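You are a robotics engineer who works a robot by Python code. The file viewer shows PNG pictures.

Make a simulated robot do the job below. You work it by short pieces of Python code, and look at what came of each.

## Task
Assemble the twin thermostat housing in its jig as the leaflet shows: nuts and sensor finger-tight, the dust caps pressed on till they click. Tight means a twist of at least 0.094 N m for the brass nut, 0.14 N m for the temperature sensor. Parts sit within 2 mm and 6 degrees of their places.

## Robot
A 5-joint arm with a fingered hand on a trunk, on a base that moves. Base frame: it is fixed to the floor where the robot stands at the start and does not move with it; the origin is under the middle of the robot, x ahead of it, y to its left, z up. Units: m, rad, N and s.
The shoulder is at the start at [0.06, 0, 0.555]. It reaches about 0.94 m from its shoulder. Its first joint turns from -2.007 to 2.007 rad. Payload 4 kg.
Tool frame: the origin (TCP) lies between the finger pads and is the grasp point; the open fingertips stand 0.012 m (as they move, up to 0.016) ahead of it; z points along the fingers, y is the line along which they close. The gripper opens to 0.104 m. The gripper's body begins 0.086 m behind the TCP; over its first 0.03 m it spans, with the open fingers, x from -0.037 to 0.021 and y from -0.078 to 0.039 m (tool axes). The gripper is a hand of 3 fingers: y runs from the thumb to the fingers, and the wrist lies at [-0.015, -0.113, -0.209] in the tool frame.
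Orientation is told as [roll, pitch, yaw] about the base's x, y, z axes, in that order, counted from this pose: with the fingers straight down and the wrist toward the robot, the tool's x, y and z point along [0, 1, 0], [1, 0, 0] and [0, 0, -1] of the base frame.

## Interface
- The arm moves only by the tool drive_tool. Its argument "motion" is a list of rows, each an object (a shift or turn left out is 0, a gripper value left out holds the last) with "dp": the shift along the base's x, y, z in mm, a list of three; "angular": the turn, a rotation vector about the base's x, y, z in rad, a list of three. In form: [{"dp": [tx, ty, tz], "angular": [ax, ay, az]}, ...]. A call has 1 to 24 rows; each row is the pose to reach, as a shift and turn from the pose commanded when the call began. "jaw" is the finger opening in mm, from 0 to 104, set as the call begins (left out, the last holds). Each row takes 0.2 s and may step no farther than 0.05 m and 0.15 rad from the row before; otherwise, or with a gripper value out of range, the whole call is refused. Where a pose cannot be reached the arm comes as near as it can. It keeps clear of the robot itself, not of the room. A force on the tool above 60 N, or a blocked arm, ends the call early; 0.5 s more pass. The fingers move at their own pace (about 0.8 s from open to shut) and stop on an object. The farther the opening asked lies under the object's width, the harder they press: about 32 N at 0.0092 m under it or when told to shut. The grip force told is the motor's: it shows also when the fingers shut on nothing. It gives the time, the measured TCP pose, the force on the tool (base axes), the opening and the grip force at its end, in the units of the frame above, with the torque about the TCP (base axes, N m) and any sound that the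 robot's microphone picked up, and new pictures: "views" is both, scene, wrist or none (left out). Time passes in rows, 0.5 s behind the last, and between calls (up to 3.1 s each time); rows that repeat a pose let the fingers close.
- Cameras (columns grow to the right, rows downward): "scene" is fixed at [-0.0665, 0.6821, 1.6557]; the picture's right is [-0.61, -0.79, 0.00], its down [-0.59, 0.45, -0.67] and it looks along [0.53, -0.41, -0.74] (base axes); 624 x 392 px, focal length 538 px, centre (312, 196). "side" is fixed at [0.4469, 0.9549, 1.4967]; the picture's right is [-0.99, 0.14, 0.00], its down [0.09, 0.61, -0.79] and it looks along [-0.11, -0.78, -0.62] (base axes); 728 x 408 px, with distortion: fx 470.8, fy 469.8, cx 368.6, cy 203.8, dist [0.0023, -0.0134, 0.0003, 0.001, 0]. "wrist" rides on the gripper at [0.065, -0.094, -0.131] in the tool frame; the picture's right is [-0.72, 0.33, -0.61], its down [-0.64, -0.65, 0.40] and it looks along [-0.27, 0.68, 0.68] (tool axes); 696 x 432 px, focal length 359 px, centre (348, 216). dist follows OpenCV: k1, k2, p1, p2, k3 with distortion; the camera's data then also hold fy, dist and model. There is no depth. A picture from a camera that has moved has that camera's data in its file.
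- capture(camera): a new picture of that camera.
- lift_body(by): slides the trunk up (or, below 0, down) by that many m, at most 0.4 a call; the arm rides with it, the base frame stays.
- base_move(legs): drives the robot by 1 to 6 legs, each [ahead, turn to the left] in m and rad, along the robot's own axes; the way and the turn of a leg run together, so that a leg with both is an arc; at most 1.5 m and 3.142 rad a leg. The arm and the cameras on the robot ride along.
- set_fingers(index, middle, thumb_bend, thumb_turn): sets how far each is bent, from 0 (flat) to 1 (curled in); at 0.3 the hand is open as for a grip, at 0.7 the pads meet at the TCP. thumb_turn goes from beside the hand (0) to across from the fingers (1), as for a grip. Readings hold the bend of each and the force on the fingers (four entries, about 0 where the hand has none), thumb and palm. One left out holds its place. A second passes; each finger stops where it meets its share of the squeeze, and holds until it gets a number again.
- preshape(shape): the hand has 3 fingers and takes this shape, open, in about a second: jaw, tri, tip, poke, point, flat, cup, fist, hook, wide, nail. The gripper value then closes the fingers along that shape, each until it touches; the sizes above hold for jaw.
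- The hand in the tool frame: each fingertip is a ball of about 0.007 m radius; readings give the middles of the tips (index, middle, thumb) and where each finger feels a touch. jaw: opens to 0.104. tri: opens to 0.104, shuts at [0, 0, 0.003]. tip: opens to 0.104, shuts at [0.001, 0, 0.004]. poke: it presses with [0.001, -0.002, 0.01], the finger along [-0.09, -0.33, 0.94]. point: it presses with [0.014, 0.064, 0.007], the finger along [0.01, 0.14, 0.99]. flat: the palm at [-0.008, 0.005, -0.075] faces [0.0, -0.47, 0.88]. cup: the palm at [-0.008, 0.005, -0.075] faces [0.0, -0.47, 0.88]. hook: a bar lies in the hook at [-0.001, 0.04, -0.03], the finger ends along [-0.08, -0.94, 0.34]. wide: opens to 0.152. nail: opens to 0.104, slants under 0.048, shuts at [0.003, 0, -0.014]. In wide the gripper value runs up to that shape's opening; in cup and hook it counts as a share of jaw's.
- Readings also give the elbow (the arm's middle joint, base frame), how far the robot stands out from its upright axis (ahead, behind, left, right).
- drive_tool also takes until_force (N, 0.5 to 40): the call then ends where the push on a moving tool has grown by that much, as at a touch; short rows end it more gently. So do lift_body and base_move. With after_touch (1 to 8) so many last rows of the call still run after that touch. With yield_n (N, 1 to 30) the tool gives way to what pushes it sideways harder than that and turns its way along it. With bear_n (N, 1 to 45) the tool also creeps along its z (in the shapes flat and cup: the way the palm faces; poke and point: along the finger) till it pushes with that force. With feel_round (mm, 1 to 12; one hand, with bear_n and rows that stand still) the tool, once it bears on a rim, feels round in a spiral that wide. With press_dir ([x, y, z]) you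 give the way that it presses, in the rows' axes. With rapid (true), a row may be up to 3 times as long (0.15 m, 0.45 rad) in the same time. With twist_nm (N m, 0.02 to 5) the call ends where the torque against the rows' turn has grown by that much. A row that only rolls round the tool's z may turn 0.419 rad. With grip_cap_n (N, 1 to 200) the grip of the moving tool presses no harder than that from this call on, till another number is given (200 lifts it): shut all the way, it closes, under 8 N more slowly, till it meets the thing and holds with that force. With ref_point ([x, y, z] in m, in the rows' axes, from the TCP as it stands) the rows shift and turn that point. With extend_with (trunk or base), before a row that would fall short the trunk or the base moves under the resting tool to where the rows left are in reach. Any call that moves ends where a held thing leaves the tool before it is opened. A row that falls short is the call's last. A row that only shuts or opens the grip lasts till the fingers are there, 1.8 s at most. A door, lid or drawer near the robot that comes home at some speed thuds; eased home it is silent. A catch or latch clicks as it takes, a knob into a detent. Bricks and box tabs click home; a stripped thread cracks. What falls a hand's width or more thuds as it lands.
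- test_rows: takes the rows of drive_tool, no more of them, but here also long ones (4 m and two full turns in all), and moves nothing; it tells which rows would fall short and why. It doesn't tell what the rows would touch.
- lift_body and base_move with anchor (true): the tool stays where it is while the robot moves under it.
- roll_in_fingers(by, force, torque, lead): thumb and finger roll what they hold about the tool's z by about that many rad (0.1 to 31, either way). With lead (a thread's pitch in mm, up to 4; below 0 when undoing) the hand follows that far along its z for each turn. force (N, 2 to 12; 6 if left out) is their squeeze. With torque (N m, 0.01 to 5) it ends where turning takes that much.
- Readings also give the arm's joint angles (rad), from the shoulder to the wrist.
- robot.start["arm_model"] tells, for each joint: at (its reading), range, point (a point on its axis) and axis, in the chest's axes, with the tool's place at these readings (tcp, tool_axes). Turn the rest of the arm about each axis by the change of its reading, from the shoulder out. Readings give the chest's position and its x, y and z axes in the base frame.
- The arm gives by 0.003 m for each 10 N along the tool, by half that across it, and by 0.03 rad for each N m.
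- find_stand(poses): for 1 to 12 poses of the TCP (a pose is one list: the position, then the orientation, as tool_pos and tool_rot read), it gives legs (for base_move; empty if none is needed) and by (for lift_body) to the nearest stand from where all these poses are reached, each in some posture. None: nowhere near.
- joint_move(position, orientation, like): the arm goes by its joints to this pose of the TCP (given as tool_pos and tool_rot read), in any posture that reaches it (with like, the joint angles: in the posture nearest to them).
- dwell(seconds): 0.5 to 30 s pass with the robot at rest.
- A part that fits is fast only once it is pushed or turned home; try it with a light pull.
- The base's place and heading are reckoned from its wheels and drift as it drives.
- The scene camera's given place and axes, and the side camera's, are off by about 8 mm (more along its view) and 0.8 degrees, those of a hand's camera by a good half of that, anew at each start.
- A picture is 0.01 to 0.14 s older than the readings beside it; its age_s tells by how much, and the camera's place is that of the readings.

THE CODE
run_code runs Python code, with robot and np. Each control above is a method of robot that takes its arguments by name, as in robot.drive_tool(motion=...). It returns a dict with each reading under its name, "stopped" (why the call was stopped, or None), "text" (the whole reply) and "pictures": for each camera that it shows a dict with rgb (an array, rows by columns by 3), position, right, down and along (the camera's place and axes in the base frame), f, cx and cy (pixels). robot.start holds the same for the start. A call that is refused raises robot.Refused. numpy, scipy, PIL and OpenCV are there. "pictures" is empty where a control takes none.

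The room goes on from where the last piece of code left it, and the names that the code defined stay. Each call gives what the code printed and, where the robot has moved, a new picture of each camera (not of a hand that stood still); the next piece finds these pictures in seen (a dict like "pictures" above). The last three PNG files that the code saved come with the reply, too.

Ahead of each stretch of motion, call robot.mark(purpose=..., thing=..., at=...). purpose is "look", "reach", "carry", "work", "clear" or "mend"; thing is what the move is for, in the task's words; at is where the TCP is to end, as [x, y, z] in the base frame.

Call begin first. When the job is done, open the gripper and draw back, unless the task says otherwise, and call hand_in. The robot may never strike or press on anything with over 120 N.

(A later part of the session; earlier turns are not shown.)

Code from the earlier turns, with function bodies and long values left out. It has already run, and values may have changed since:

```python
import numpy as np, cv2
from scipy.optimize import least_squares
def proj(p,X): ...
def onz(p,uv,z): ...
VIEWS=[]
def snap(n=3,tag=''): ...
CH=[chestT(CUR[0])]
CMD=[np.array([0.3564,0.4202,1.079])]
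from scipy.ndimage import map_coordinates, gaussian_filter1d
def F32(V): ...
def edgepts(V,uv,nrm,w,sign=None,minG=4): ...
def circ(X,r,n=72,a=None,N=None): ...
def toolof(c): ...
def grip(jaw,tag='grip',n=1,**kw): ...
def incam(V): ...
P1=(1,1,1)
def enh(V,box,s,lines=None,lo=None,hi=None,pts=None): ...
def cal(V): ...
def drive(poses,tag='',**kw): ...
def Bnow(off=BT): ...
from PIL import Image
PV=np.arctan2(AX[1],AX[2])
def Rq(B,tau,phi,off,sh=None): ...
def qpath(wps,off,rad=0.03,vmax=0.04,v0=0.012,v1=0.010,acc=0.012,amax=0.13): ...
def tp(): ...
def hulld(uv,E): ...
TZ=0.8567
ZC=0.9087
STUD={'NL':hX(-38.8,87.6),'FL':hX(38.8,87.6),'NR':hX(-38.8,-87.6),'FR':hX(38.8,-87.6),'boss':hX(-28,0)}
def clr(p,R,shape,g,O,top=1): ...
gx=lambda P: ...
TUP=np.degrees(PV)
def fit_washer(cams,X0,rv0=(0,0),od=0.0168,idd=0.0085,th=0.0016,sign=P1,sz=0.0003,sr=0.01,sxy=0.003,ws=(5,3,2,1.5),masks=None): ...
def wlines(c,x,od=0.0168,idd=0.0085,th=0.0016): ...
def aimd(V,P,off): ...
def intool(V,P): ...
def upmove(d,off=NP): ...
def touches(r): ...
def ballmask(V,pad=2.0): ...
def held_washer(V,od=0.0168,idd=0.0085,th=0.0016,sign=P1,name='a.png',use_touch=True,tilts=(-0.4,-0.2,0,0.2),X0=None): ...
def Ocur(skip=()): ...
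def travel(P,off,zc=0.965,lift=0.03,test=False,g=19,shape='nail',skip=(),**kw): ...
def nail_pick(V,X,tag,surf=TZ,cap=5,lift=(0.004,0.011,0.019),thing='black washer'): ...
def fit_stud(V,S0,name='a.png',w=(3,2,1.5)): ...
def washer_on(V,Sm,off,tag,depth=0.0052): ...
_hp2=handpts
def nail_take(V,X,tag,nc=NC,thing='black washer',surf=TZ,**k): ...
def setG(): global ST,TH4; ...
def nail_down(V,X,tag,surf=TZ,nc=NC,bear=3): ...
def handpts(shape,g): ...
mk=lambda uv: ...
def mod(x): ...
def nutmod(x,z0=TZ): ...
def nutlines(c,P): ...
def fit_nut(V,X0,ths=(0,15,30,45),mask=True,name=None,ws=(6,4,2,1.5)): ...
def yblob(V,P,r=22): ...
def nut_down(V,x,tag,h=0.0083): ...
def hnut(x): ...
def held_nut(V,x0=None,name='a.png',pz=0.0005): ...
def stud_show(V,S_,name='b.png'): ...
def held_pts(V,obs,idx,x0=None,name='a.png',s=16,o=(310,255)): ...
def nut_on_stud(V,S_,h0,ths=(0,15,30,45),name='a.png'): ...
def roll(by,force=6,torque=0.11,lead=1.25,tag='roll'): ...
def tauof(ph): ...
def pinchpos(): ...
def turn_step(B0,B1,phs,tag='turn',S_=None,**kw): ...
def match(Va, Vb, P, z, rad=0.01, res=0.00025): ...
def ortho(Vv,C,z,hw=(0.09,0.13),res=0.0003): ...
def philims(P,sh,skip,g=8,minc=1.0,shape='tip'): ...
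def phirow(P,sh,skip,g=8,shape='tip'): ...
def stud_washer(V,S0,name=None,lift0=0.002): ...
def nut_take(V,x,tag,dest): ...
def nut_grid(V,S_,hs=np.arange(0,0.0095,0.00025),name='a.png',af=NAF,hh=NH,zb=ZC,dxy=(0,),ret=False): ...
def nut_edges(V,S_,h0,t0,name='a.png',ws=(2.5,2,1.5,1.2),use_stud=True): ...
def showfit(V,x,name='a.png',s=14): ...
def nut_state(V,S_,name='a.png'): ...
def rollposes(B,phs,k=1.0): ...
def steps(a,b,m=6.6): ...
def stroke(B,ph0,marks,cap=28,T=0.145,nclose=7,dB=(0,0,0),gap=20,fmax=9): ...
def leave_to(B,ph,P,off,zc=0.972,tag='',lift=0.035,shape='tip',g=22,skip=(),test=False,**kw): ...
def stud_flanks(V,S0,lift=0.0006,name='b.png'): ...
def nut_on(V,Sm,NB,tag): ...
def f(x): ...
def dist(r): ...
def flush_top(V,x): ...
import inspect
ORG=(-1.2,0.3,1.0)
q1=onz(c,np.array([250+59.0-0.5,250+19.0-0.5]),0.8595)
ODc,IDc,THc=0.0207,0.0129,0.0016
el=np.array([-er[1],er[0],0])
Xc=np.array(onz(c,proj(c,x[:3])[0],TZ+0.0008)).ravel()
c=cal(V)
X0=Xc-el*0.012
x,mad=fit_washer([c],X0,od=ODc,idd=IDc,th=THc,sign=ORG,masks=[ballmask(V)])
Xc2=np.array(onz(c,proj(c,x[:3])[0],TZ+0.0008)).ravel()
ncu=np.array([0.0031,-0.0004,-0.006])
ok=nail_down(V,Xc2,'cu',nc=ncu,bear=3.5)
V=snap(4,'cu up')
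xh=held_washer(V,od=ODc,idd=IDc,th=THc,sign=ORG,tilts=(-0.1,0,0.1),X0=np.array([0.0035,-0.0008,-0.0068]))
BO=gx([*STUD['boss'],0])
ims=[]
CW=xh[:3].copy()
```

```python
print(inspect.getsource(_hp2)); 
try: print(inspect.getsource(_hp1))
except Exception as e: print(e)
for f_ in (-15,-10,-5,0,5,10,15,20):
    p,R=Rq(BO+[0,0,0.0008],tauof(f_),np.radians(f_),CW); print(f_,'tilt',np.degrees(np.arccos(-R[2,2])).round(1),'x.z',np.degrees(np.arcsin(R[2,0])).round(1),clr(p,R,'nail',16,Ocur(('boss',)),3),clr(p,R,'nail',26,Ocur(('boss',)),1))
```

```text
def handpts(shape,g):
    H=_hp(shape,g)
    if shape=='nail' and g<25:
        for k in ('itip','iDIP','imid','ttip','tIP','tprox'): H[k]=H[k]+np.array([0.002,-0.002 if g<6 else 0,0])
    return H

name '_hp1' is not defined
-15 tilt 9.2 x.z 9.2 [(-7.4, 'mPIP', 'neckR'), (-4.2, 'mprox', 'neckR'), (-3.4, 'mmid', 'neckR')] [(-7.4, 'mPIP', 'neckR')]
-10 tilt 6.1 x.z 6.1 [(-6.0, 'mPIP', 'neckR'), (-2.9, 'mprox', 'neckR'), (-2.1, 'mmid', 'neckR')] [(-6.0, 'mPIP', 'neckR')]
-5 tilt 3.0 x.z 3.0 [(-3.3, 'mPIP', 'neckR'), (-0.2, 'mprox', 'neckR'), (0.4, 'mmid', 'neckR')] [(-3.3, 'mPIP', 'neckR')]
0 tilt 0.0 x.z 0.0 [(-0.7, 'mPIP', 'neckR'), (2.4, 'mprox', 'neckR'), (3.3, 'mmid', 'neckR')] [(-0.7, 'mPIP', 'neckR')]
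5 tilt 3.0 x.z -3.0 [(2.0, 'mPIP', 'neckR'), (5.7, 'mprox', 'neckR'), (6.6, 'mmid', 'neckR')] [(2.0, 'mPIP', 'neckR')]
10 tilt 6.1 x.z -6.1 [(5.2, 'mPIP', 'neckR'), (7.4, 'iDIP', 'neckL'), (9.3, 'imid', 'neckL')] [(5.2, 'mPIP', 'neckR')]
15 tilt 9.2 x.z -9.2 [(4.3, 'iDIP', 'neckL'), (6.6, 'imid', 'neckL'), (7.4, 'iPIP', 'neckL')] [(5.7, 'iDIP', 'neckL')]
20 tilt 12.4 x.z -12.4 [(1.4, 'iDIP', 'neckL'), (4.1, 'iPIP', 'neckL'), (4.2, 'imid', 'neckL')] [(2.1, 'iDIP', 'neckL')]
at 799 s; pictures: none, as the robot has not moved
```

```python
fW=6.5; tW=np.degrees(tauof(fW))+3
B0=Bnow(CW); P=BO+[0.0004,-0.0005,0.010]; d=np.r_[(P-B0)[:2],0]; e=d/np.linalg.norm(d)
wps=[(np.r_[(B0+e*0.012)[:2],0.935],TUP,0),(np.r_[(B0+d*0.45)[:2],0.968],TUP+1,2),(np.r_[(P-e*0.010)[:2],0.964],tW,fW),(P,tW,fW)]
P_=qpath(wps,CW,0.03,0.036,0.010,0.006); cl=[clr(p,R,'nail',16,Ocur(('cu','q1'))) for p,R in P_]; print(len(P_),sorted([c_[0]+(i,) for i,c_ in enumerate(cl) if c_])[:4])
p,R=Rq(BO+[0,0,0.0008],np.radians(tW),np.radians(fW),CW); print(clr(p,R,'nail',16,Ocur(('boss',)),3))
robot.mark(purpose='carry',thing='copper washer',at=[float(v) for v in p])
r=drive(P_,'cu carry',grip_cap_n=2.6); print(r['fingertips'],r['finger forces'])
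V=snap(4,'cu over boss'); V['ch']=CH[0]; c=cal(V)
xh=held_washer(V,od=ODc,idd=IDc,th=THc,sign=ORG,tilts=(0,),X0=CW)
Image.fromarray(enh(V,(285,215,405,325),9,lo=20,hi=220,lines=[proj(c,circ(BO,0.0113)),proj(c,circ(BO,0.0069))])).save('b.png')
```

```text
12 [(9.8, 'mPIP', 'neckR', 11), (14.8, 'iDIP', 'neckL', 10), (22.6, 'itip', 'neckL', 9), (25.0, 'itip', 'neckL', 8)]
[(3.4, 'mPIP', 'neckR'), (7.4, 'mprox', 'neckR'), (8.1, 'mmid', 'neckR')]
cu carry | clock=801.9 pos=[0.3792, 0.1727, 0.9284] rot=[-0.068, -0.066, 0.375] force=[-0.1, -0.6, -0.1] torque=[0.0, 0.0, 0.01] gap=0.0148 grip=3.0  
    touch: [[0.0025, 0.0101, -0.0087], -, [0.0026, -0.0102, -0.0081]]
    joints allow a turn about the tool's z of: [0.0, 0.0]
[[0.0029, 0.0141, -0.0138], [-0.0092, -0.0035, -0.0529], [0.0033, -0.0151, -0.0156]] [2.5, 0.0, 0.0, 0.0, 2.4, 0.0]
   [ 4.54  0.59 -7.23] [ 4.3 -0.5] 0.086
at 802 s; pictures: scene, wrist, side, a.png, b.png
```

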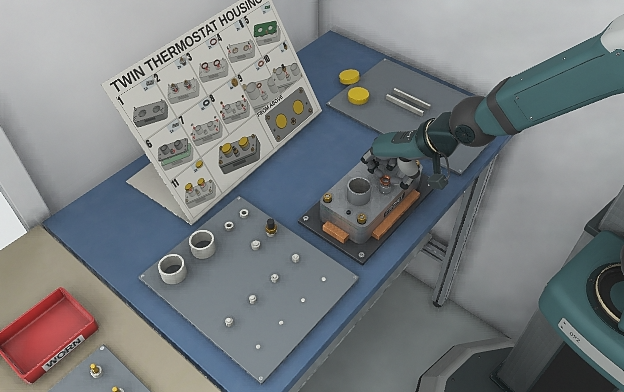

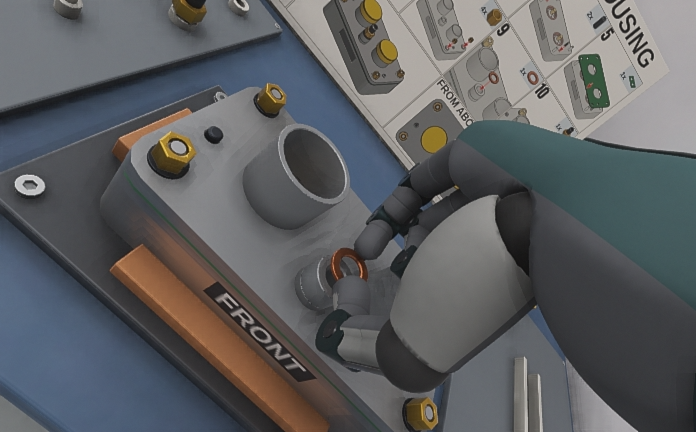

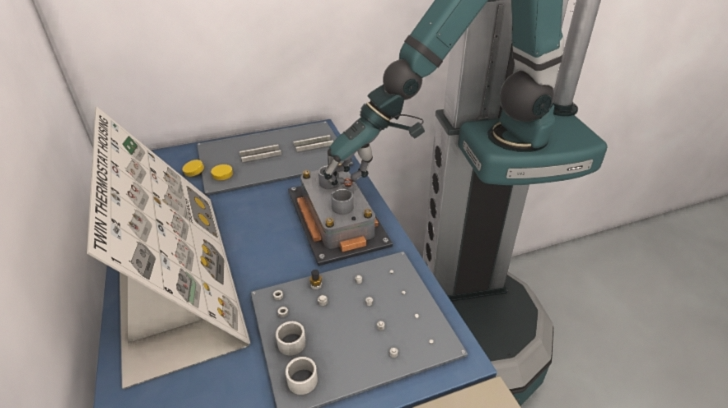

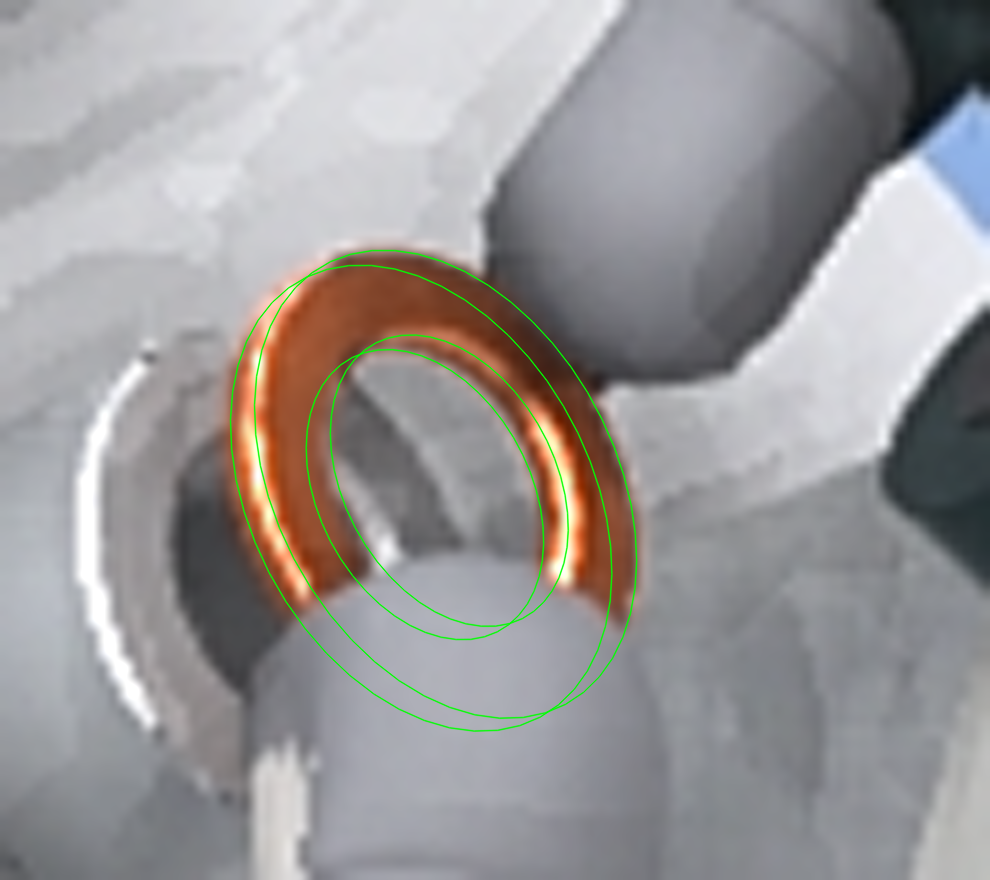

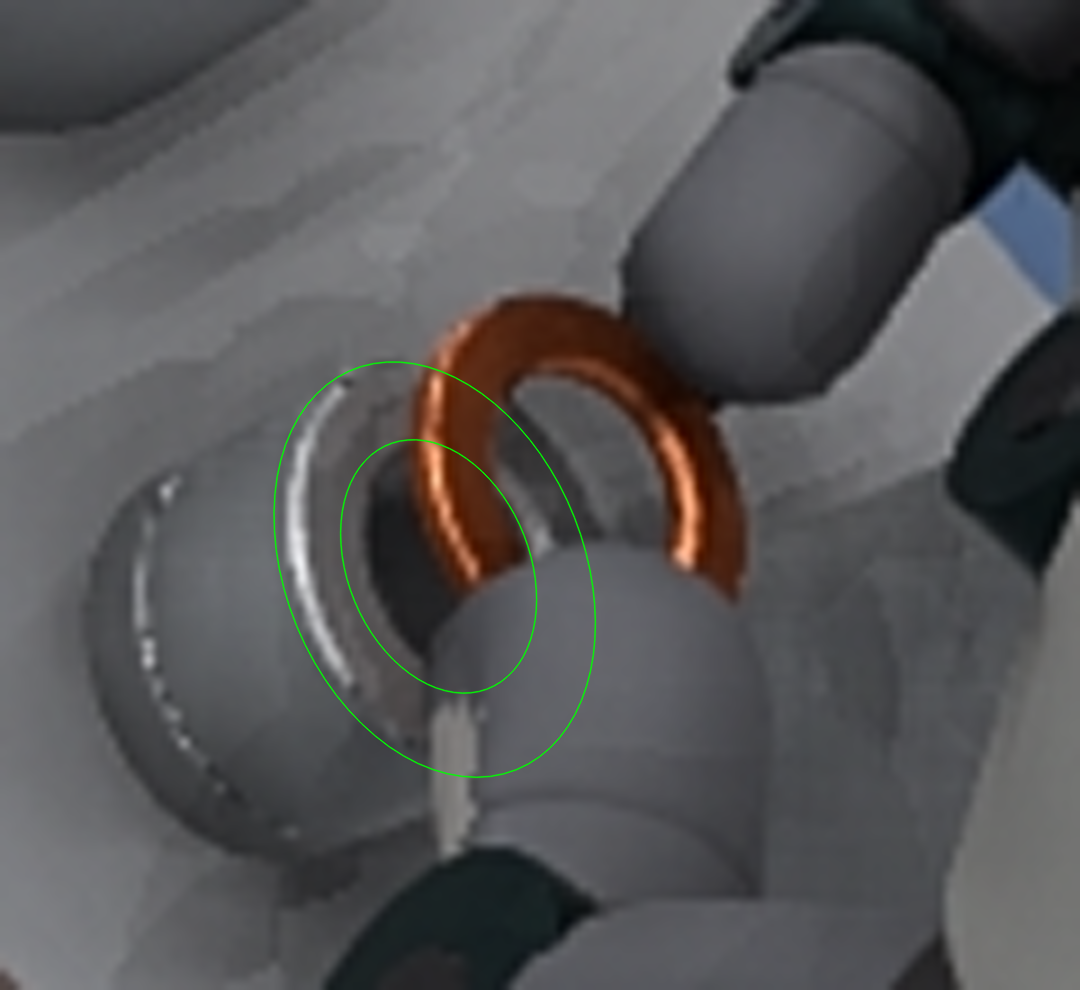

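```python
def circedge(c,X,r,w,sign,arc=None,minG=3,mask=None):
    a=np.radians(np.arange(0,360,5.)); uv=proj(c,circ(X,r,a=a)); t=np.roll(uv,-1,0)-np.roll(uv,1,0); n=np.c_[t[:,1],-t[:,0]]; n/=np.linalg.norm(n,axis=1)[:,None]; n*=np.sign(((uv-uv.mean(0))*n).sum(1))[:,None]
    m=np.ones(len(a),bool)
    if arc is not None:
        b=np.arctan2(*(c['position']-X)[1::-1]); dd=np.degrees((a-b+np.pi)%(2*np.pi)-np.pi); m&=(abs(dd)>=arc[0])&(abs(dd)<=arc[1])
    if mask is not None: m&=mask(uv)
    E,ok=edgepts(c,uv[m],n[m],w,sign,minG); return E[ok]
M1=(-1,-1,-1)
def fit_boss(c,x0):
    x=np.array(x0)
    for w in (3,2,1.5):
        Et=circedge(c,x[:3],x[3],w,M1); Eb=circedge(c,np.r_[x[:2],ZC],x[3],w,P1,arc=(0,60)); Ei=circedge(c,x[:3],x[4],w,P1,arc=(0,70))
        f=lambda x:np.r_[hulld(proj(c,circ(x[:3],x[3])),Et),hulld(proj(c,circ(np.r_[x[:2],ZC],x[3])),Eb),hulld(proj(c,circ(x[:3],x[4])),Ei)]
        so=least_squares(f,x,loss='soft_l1',f_scale=0.3,x_scale=1e-3); x=so.x
    return x,np.median(abs(so.fun)),len(Et),len(Eb),len(Ei)
ims=[]
for i in (212,209,183,211,210):
    ci=cal(VIEWS[i]); uv=proj(ci,BO)[0]; u,v=int(uv[0]),int(uv[1])
    if not(45<u<650 and 45<v<375): continue
    x,*o=fit_boss(ci,[BO[0]+0.0002,BO[1]-0.0006,BO[2],0.0113,0.0064]); print(i,(x*1e3).round(2),o)
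    if len(ims)<3: ims.append(enh(VIEWS[i],(u-45,v-40,u+45,v+55),6,lo=30,hi=220,lines=[proj(ci,circ(x[:3],x[3])),proj(ci,circ(x[:3],x[4])),proj(ci,circ(np.r_[x[:2],ZC],x[3]))]))
Image.fromarray(np.hstack(ims)).save('a.png')
```

```text
212 [376.75 176.14 926.3   11.28   6.58] [np.float64(0.21043919754291773), 72, 24, 28]
209 [377.08 176.59 926.23  11.33   6.59] [np.float64(0.21071371793968652), 72, 24, 28]
183 [376.8  176.8  926.44  11.23   6.6 ] [np.float64(0.22106732978656396), 72, 24, 28]
211 [376.51 176.   926.25  11.27   6.63] [np.float64(0.21509958503311566), 72, 24, 28]
210 [377.33 176.66 926.22  11.33   6.64] [np.float64(0.24124339500101222), 72, 24, 28]
at 802 s; pictures: a.png
```

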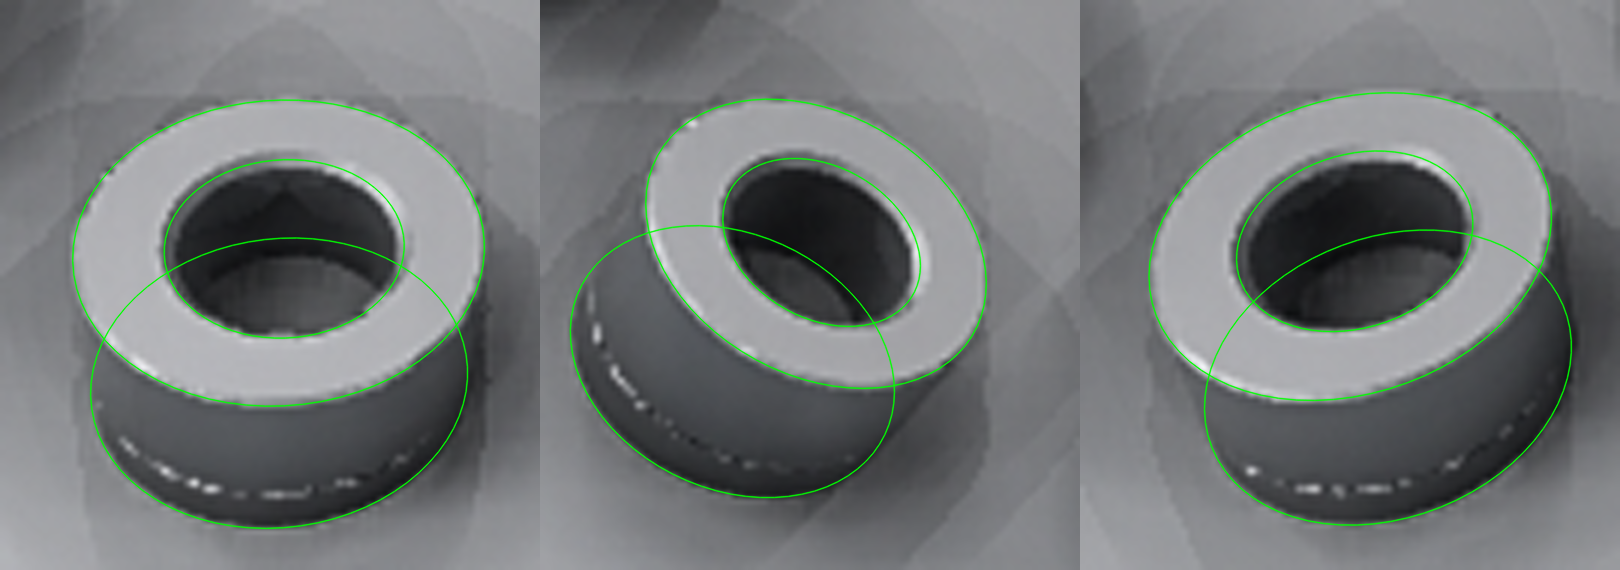

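```python
BO=np.array([0.3769,0.1764,0.9263]); RB=0.0113
def boss_xy(V,X0,wash=None,top=True):
    c=cal(V); x=np.array(X0[:2]); bm=ballmask(V); ci=incam(V)
    def msk(uv):
        m=(uv[:,0]<333)|(uv[:,1]<278)
        if wash is not None: m&=hulld(np.vstack(wlines(ci,wash,ODc,IDc,THc)[:1]+wlines(ci,wash,ODc,IDc,-THc)[:1]),uv)>2.0
        return m
    for w in (3,2,1.5):
        Eb=circedge(c,np.r_[x,ZC],RB,w,P1,arc=(0,80),mask=msk); Ei=circedge(c,np.r_[x,BO[2]],0.0066,w,P1,arc=(0,70),mask=msk) if top else np.zeros((0,2))
        f=lambda x:np.r_[hulld(proj(c,circ(np.r_[x,ZC],RB)),Eb),hulld(proj(c,circ(np.r_[x,BO[2]],0.0066)),Ei) if len(Ei) else []]
        so=least_squares(f,x,loss='soft_l1',f_scale=0.3,x_scale=1e-3); x=so.x
    print('boss',(x*1e3).round(2),np.median(abs(so.fun)).round(2),len(Eb),len(Ei)); return np.r_[x,BO[2]]
Bm=boss_xy(V,BO,xh)
Image.fromarray(enh(V,(285,215,405,325),9,lo=20,hi=220,lines=[proj(c,circ(Bm,RB)),proj(c,circ(Bm,0.0066)),proj(c,circ(np.r_[Bm[:2],ZC],RB))])).save('b.png')
CW=xh[:3].copy(); pa,Ra=toolof(c); print('washer world',((pa+Ra@CW)*1e3).round(2))
```

```text
boss [377.26 176.79] 0.17 30 22
washer world [377.82 177.6  936.22]
at 802 s; pictures: b.png
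```

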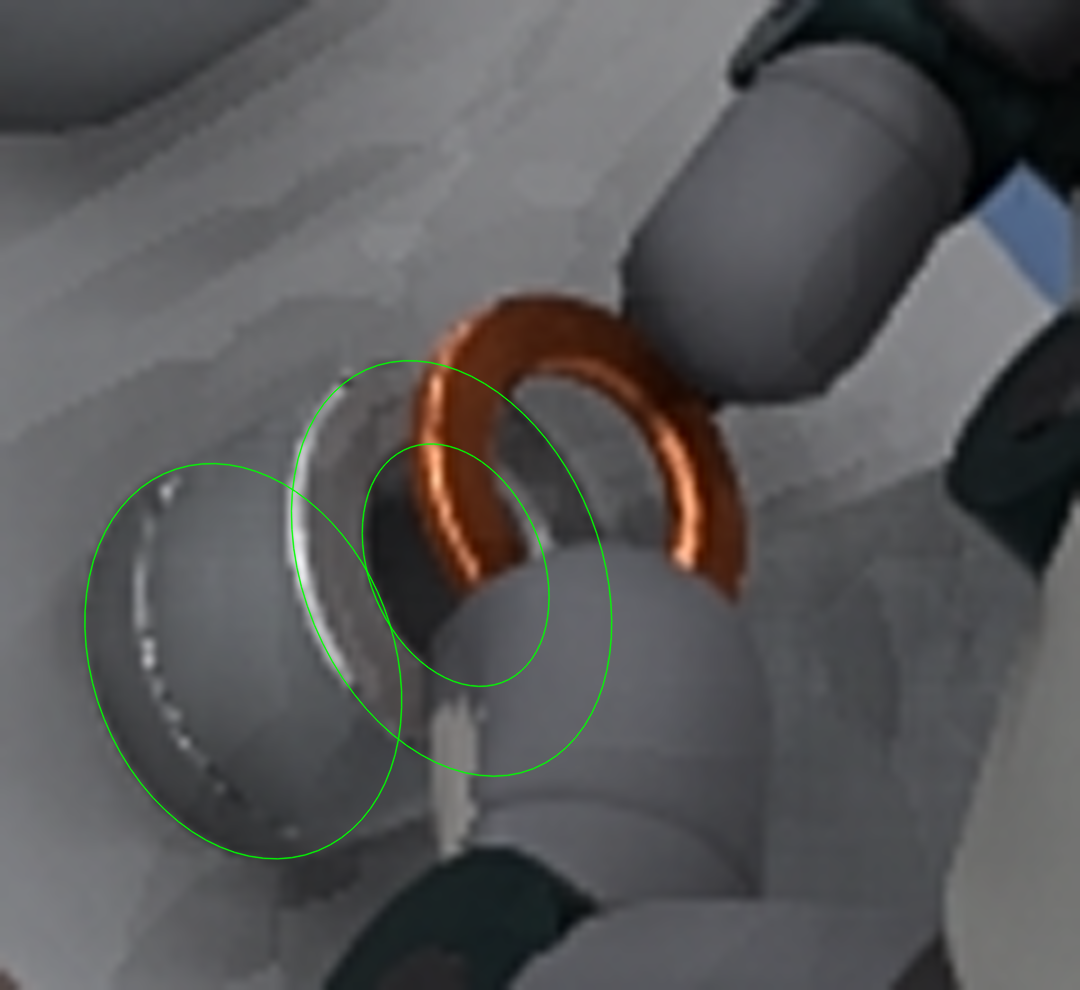

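```python
CW=np.array([0.00475,0.0003,-0.0076])
Bt=aimd(V,Bm+[0,0,0.0008],CW); print(((Bt-Bnow(CW))*1e3).round(2))
pw=lambda B:Rq(B,np.radians(tW),np.radians(fW),CW)
r=drive([pw(Bt+[0,0,z]) for z in (0.006,0.003,0.0015,0.0005,-0.0003)],'cu on boss',until_force=2.0); print(r['fingertips'],r['finger forces'])
V=snap(4,'cu on boss'); V['ch']=CH[0]; c=cal(V)
xh=held_washer(V,od=ODc,idd=IDc,th=THc,sign=ORG,tilts=(0,),X0=CW)
Bm=boss_xy(V,Bm,xh,top=False); pa,Ra=toolof(c); Ww=pa+Ra@xh[:3]; print('washer world',(Ww*1e3).round(2),'on plane',(np.array(onz(c,proj(c,Ww)[0],BO[2]+0.0008)).ravel()*1e3).round(2))
Image.fromarray(enh(V,(295,230,385,315),12,lo=20,hi=200,lines=[proj(c,circ(Bm,RB)),proj(c,circ(np.r_[Bm[:2],ZC],RB))])).save('b.png')
Image.fromarray(enh(V,(295,230,385,315),12,lo=20,hi=200)).save('c.png')
```

```text
[-0.19 -0.91 -9.46]
cu on boss | clock=803.5 pos=[0.3787, 0.1717, 0.921] rot=[-0.072, -0.065, 0.376] force=[-0.2, 0.0, 0.8] torque=[0.0, 0.01, -0.01] gap=0.015 grip=2.6 STOP: stopped in row 5: the force on the tool changed by as much as was asked; the commanded pose now lies on the row's line, as far along as the tool got
    touch: [[0.0007, 0.0092, -0.008], -, [0.0023, -0.0103, -0.0083]]
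    joints allow a turn about the tool's z of: [0.0, 0.0]
    stopped in row 5: the force on the tool changed by as much as was asked; the commanded pose now lies on the row's line, as far along as the tool got
[[0.0029, 0.0141, -0.0138], [-0.0092, -0.0035, -0.0529], [0.0019, -0.0164, -0.0146]] [1.9, 0.0, 0.1, 0.0, 2.5, 0.0]
   [ 4.54 -0.14 -7.92] [3.4 4.5] 0.146
boss [376.75 176.85] 0.11 30 0
washer world [376.2  176.23 928.61] on plane [377.9  175.87 927.1 ]
at 804 s; pictures: scene, wrist, side, a.png, b.png, c.png
```

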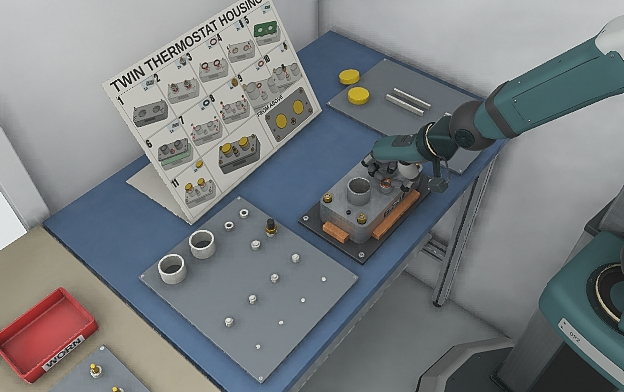

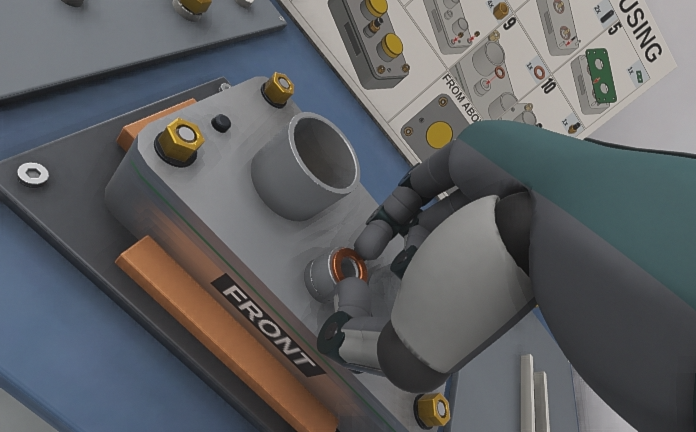

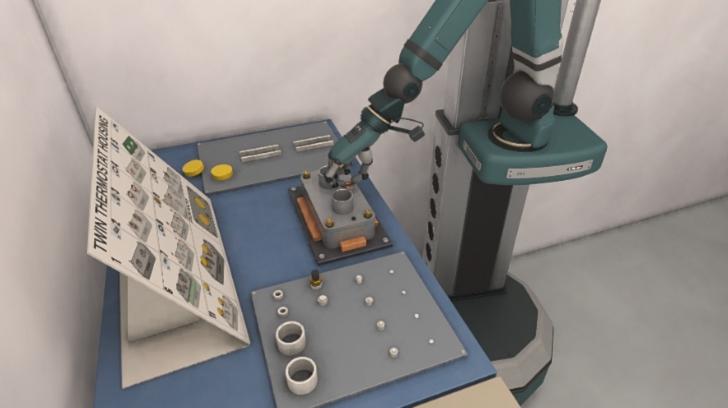

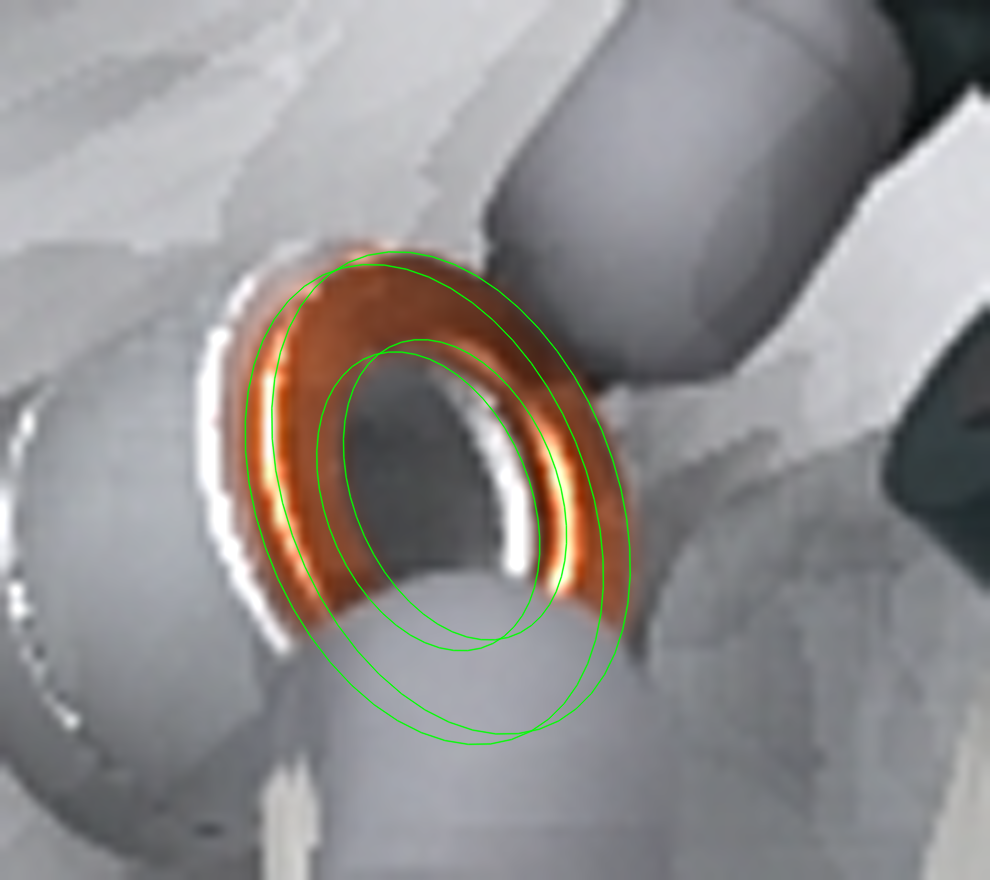

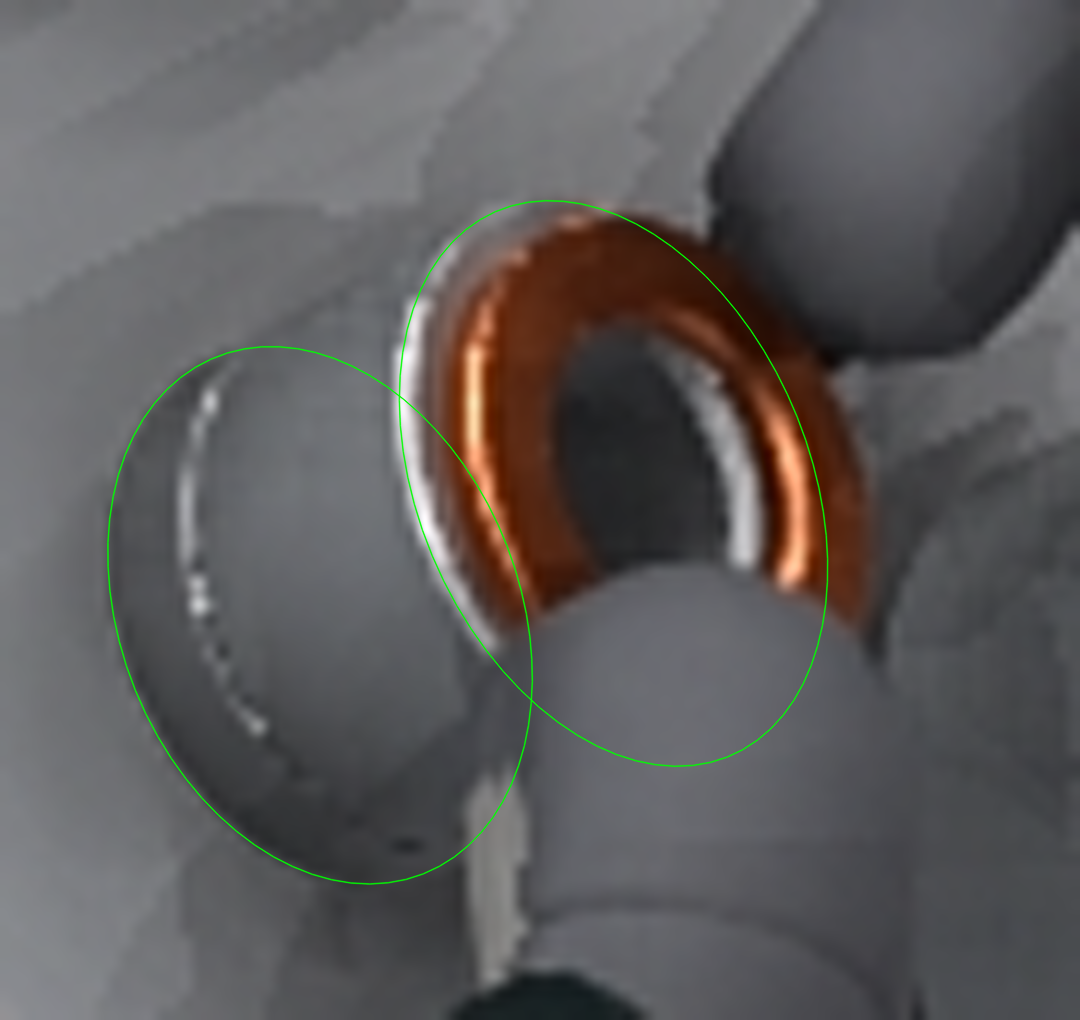

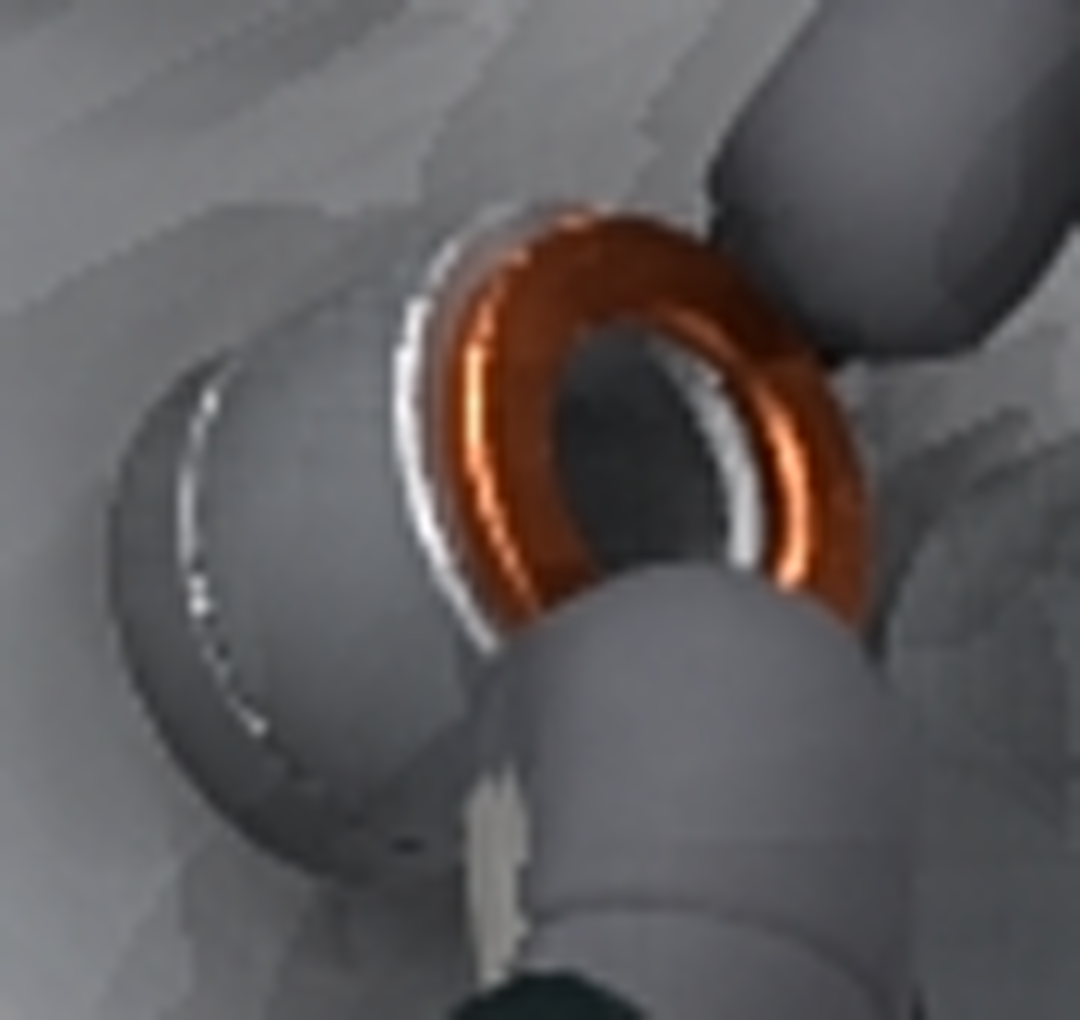

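```python
Vp=VIEWS[-2]; print(Vp['tag']); cp_=cal(Vp); Bp=np.array([0.37726,0.17679,BO[2]])
def prof(V,X,ang,rs):
    c=cal(V); b=np.arctan2(*(c['position']-X)[1::-1]); out=[]
    for a in ang:
        uv=proj(c,X+rs[:,None]*np.array([np.cos(b+np.radians(a)),np.sin(b+np.radians(a)),0])); out.append(np.stack([map_coordinates(F32(V)[...,k],[uv[:,1]-.5,uv[:,0]-.5],order=3) for k in range(3)],1))
    return np.array(out)
for nm,Vi,X in (('before',Vp,Bp),('now',V,Bm)):
    rs=np.arange(0.009,0.0135,0.0001); o=prof(Vi,X,(-50,-35,-20,0,20,35),rs); print(nm,'outer highlight r',(rs[o[...,2].argmax(1)]*1e3).round(1),o[...,2].max(1).round())
    rs=np.arange(0.004,0.0085,0.0001); o=prof(Vi,X,(140,150,160,170,180,190,200,210),rs); print(nm,'bore highlight r',(rs[o[...,2].argmax(1)]*1e3).round(1),o[...,2].max(1).round())
X=Bm+[0,0,0.0016]
rs=np.arange(0.006,0.0125,0.0001); o=prof(V,X,(-50,-35,-20,0,20,35),rs); g=o[...,0]-o[...,2]*0.8; print('washer outer highlight r',(rs[g.argmax(1)]*1e3).round(1))
rs=np.arange(0.004,0.010,0.0001); o=prof(V,X,(130,140,150,160,170,180,190,200,210),rs); g=o[...,0]-o[...,2]*0.8; print('washer inner highlight r',(rs[g.argmax(1)]*1e3).round(1))
Vq=[v for v in VIEWS if v['tag']=='cu over'][-1]; X=Xc2+[0,0,0.0008]
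rs=np.arange(0.006,0.0125,0.0001); o=prof(Vq,X,(-50,-35,-20,0,20,35),rs); g=o[...,0]-o[...,2]*0.8; print('ref outer highlight r',(rs[g.argmax(1)]*1e3).round(1))
rs=np.arange(0.004,0.010,0.0001); o=prof(Vq,X,(130,140,150,160,170,180,190,200,210),rs); g=o[...,0]-o[...,2]*0.8; print('ref inner highlight r',(rs[g.argmax(1)]*1e3).round(1))
print(np.degrees(np.arctan2(*(c['position']-Bm)[1::-1])))
```

```text
cu over boss
before outer highlight r [11.2 11.2 11.  11.1  9.7 11.1] [174. 174. 203. 174.  97.  93.]
before bore highlight r [8.4 8.3 7.2 6.4 6.6 6.5 6.7 6.9] [106. 106. 102. 125. 110.  96.  98.  84.]
now outer highlight r [11.1 11.1 11.  11.  10.9  9. ] [179. 184. 172. 173. 107.  86.]
now bore highlight r [6.6 6.6 6.9 6.5 6.7 6.7 7.4 6.5] [162. 157. 151. 147. 131. 118.  91.  80.]
washer outer highlight r [9.  9.  9.2 9.3 6.8 6.2]
washer inner highlight r [7.8 8.1 8.1 8.1 8.1 8.  7.9 7.6 7.4]
ref outer highlight r [10.1 10.3 10.4  9.9  9.1 11.6]
ref inner highlight r [4.  4.  5.5 6.4 6.5 6.5 8.3 8.3 6.8]
168.38430909914703
at 804 s; pictures: none, as the robot has not moved
```

```python
print((Bnow(CW)-Bt)*1e3)
def cu_off(V,Bm):
    Bm=boss_xy(V,Bm,None if V.get('free') else xh,top=False); c=cal(V); b=np.arctan2(*(c['position']-Bm)[1::-1]); X=Bm+[0,0,0.0016]
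    Xi=np.array(onz(c,proj(c,toolof(c)[0]+toolof(c)[1]@xh[:3])[0],BO[2]+0.0008)).ravel(); print('offset if flat',((Xi-Bm)[:2]*1e3).round(2),'height by grip',round((toolof(c)[0]+toolof(c)[1]@xh[:3]-Bm)[2]*1e3-0.8,2))
    rs=np.arange(0.006,0.0125,0.0001); o=prof(V,X,(-50,-35,-20,0),rs); g=o[...,0]-o[...,2]*0.8; print('washer outer highlight r (10.2)',(rs[g.argmax(1)]*1e3).round(1))
    rs=np.arange(0.004,0.010,0.0001); o=prof(V,X,(130,140,150,160,170,180,190,200,210),rs); g=o[...,0]-o[...,2]*0.8; print('washer inner highlight r (6.5)',(rs[g.argmax(1)]*1e3).round(1))
    Image.fromarray(enh(V,(295,230,385,315),12,lo=20,hi=200,lines=[proj(c,circ(Bm,RB)),proj(c,circ(np.r_[Bm[:2],ZC],RB))])).save('b.png'); return Bm
B1=Bt+np.array([-0.0008,0.0009,0.0]); B1[2]=min(Bnow(CW)[2]-0.0005,Bt[2]+0.0008)
r=drive([pw(B1)]*3,'centre cu'); print(r['fingertips'],r['finger forces'])
V=snap(4,'cu on boss2'); V['ch']=CH[0]; c=cal(V)
xh=held_washer(V,od=ODc,idd=IDc,th=THc,sign=ORG,tilts=(0,),X0=CW); Bm=cu_off(V,Bm)
```

```text
[-1.1756  1.1531  2.1907]
centre cu | clock=804.2 pos=[0.3788, 0.1718, 0.9228] rot=[-0.149, -0.109, 0.473] force=[-1.1, -1.4, 4.6] torque=[0.01, 0.04, -0.01] gap=0.0154 grip=2.7  
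    mean force: [-1.12, -0.64, 3.96]
    touch: [[0.0006, 0.009, -0.0085], -, [0.0053, -0.0113, -0.0086]]
    joints allow a turn about the tool's z of: [0.0, 0.0]
[[0.0029, 0.0141, -0.0138], [-0.0092, -0.0035, -0.0529], [0.0021, -0.015, -0.0157]] [3.0, 0.0, 0.1, 0.0, 6.6, 0.0]
   [ 4.29  0.21 -7.9 ] [4.5 4.8] 0.133
boss [376.8  176.73] 0.09 29 0
offset if flat [2.13 0.22] height by grip 1.81
washer outer highlight r (10.2) [9.9 9.9 9.5 9.3]
washer inner highlight r (6.5) [4.5 7.8 8.3 8.8 9.1 9.3 9.3 9.2 8.9]
at 804 s; pictures: scene, wrist, side, a.png, b.png
```

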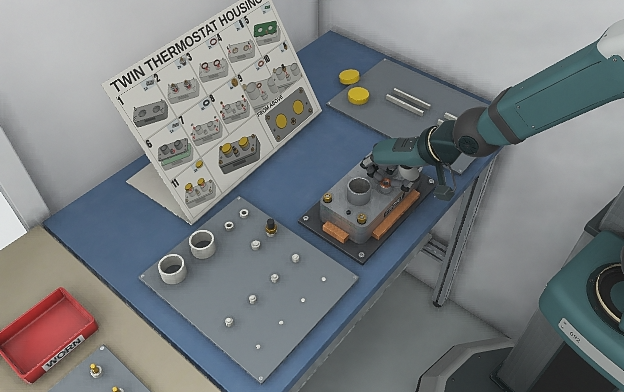

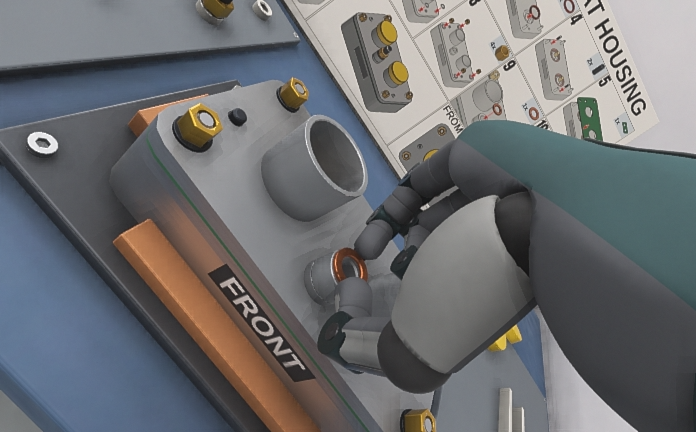

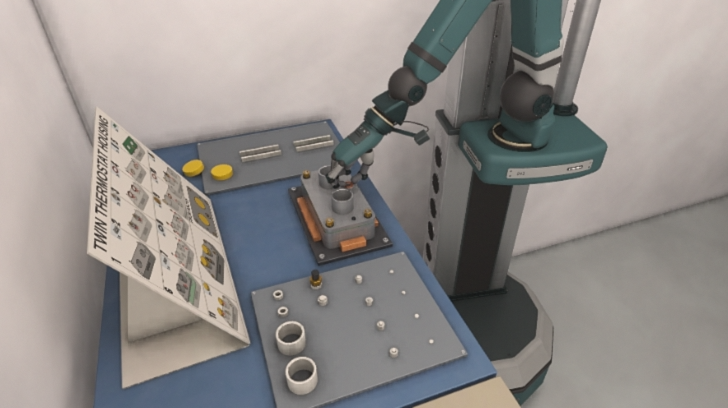

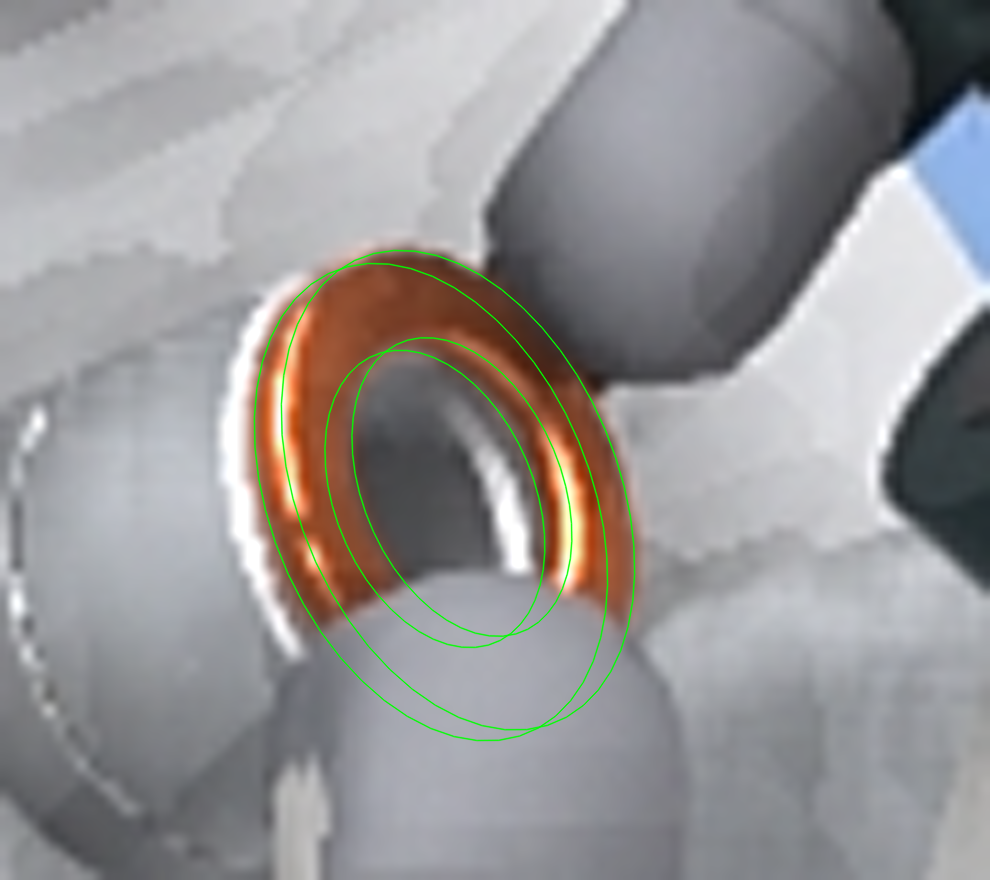

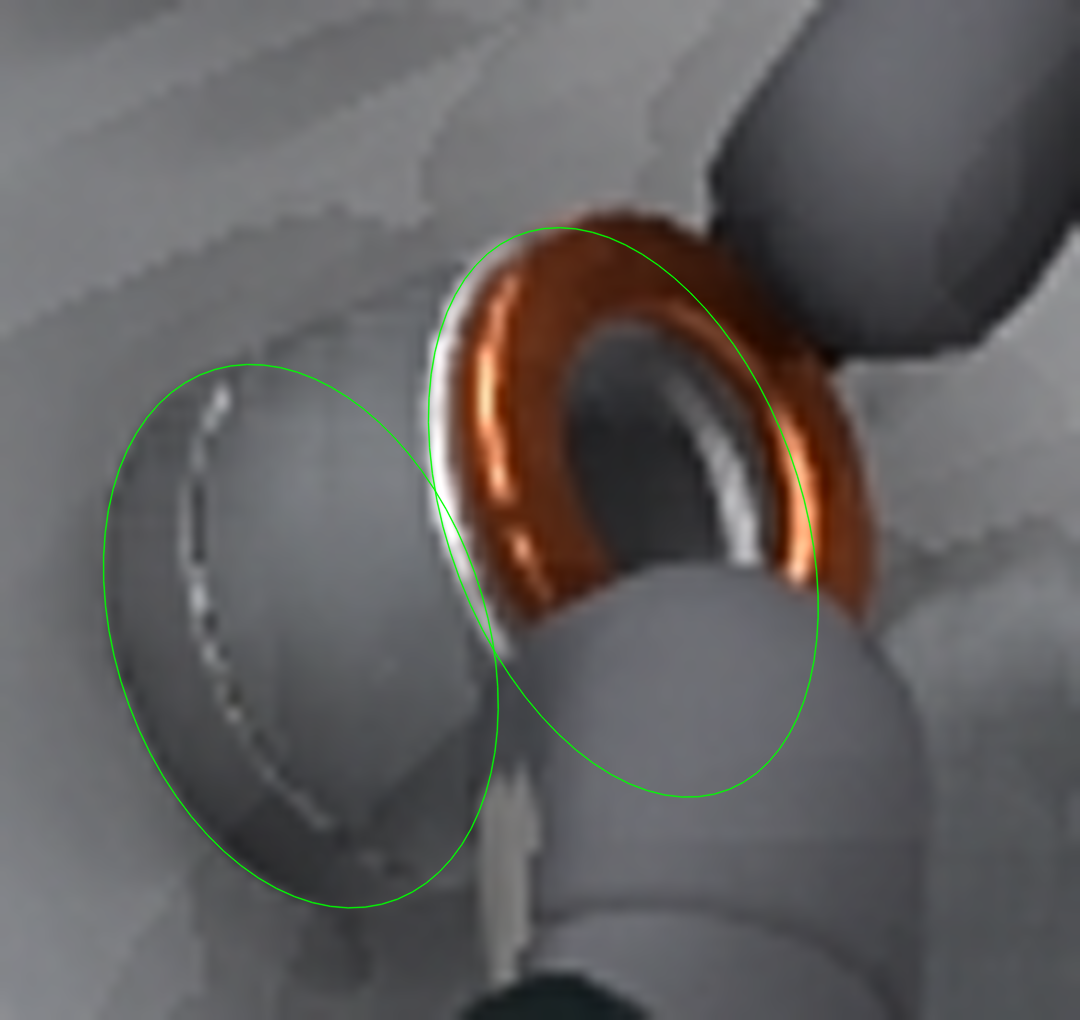

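```python
print(CMD, tp()); print(robot.test_rows(motion=[{'dp':[0,0,0]}])['text'])
```

```text
[array([0.3777, 0.172 , 0.9201]), array([[-0.3685,  0.9266,  0.0755],
       [ 0.9268,  0.3725, -0.0485],
       [-0.0731,  0.0521, -0.996 ]])] (np.float64(40.21907177287945), np.float64(6.499999999999999))
every row is in reach
fingertips at the last pose, as now bent (base frame): [[0.389, 0.181, 0.935], [0.372, 0.166, 0.973], [0.363, 0.167, 0.934]]
at 804 s; pictures: scene, wrist, side
```

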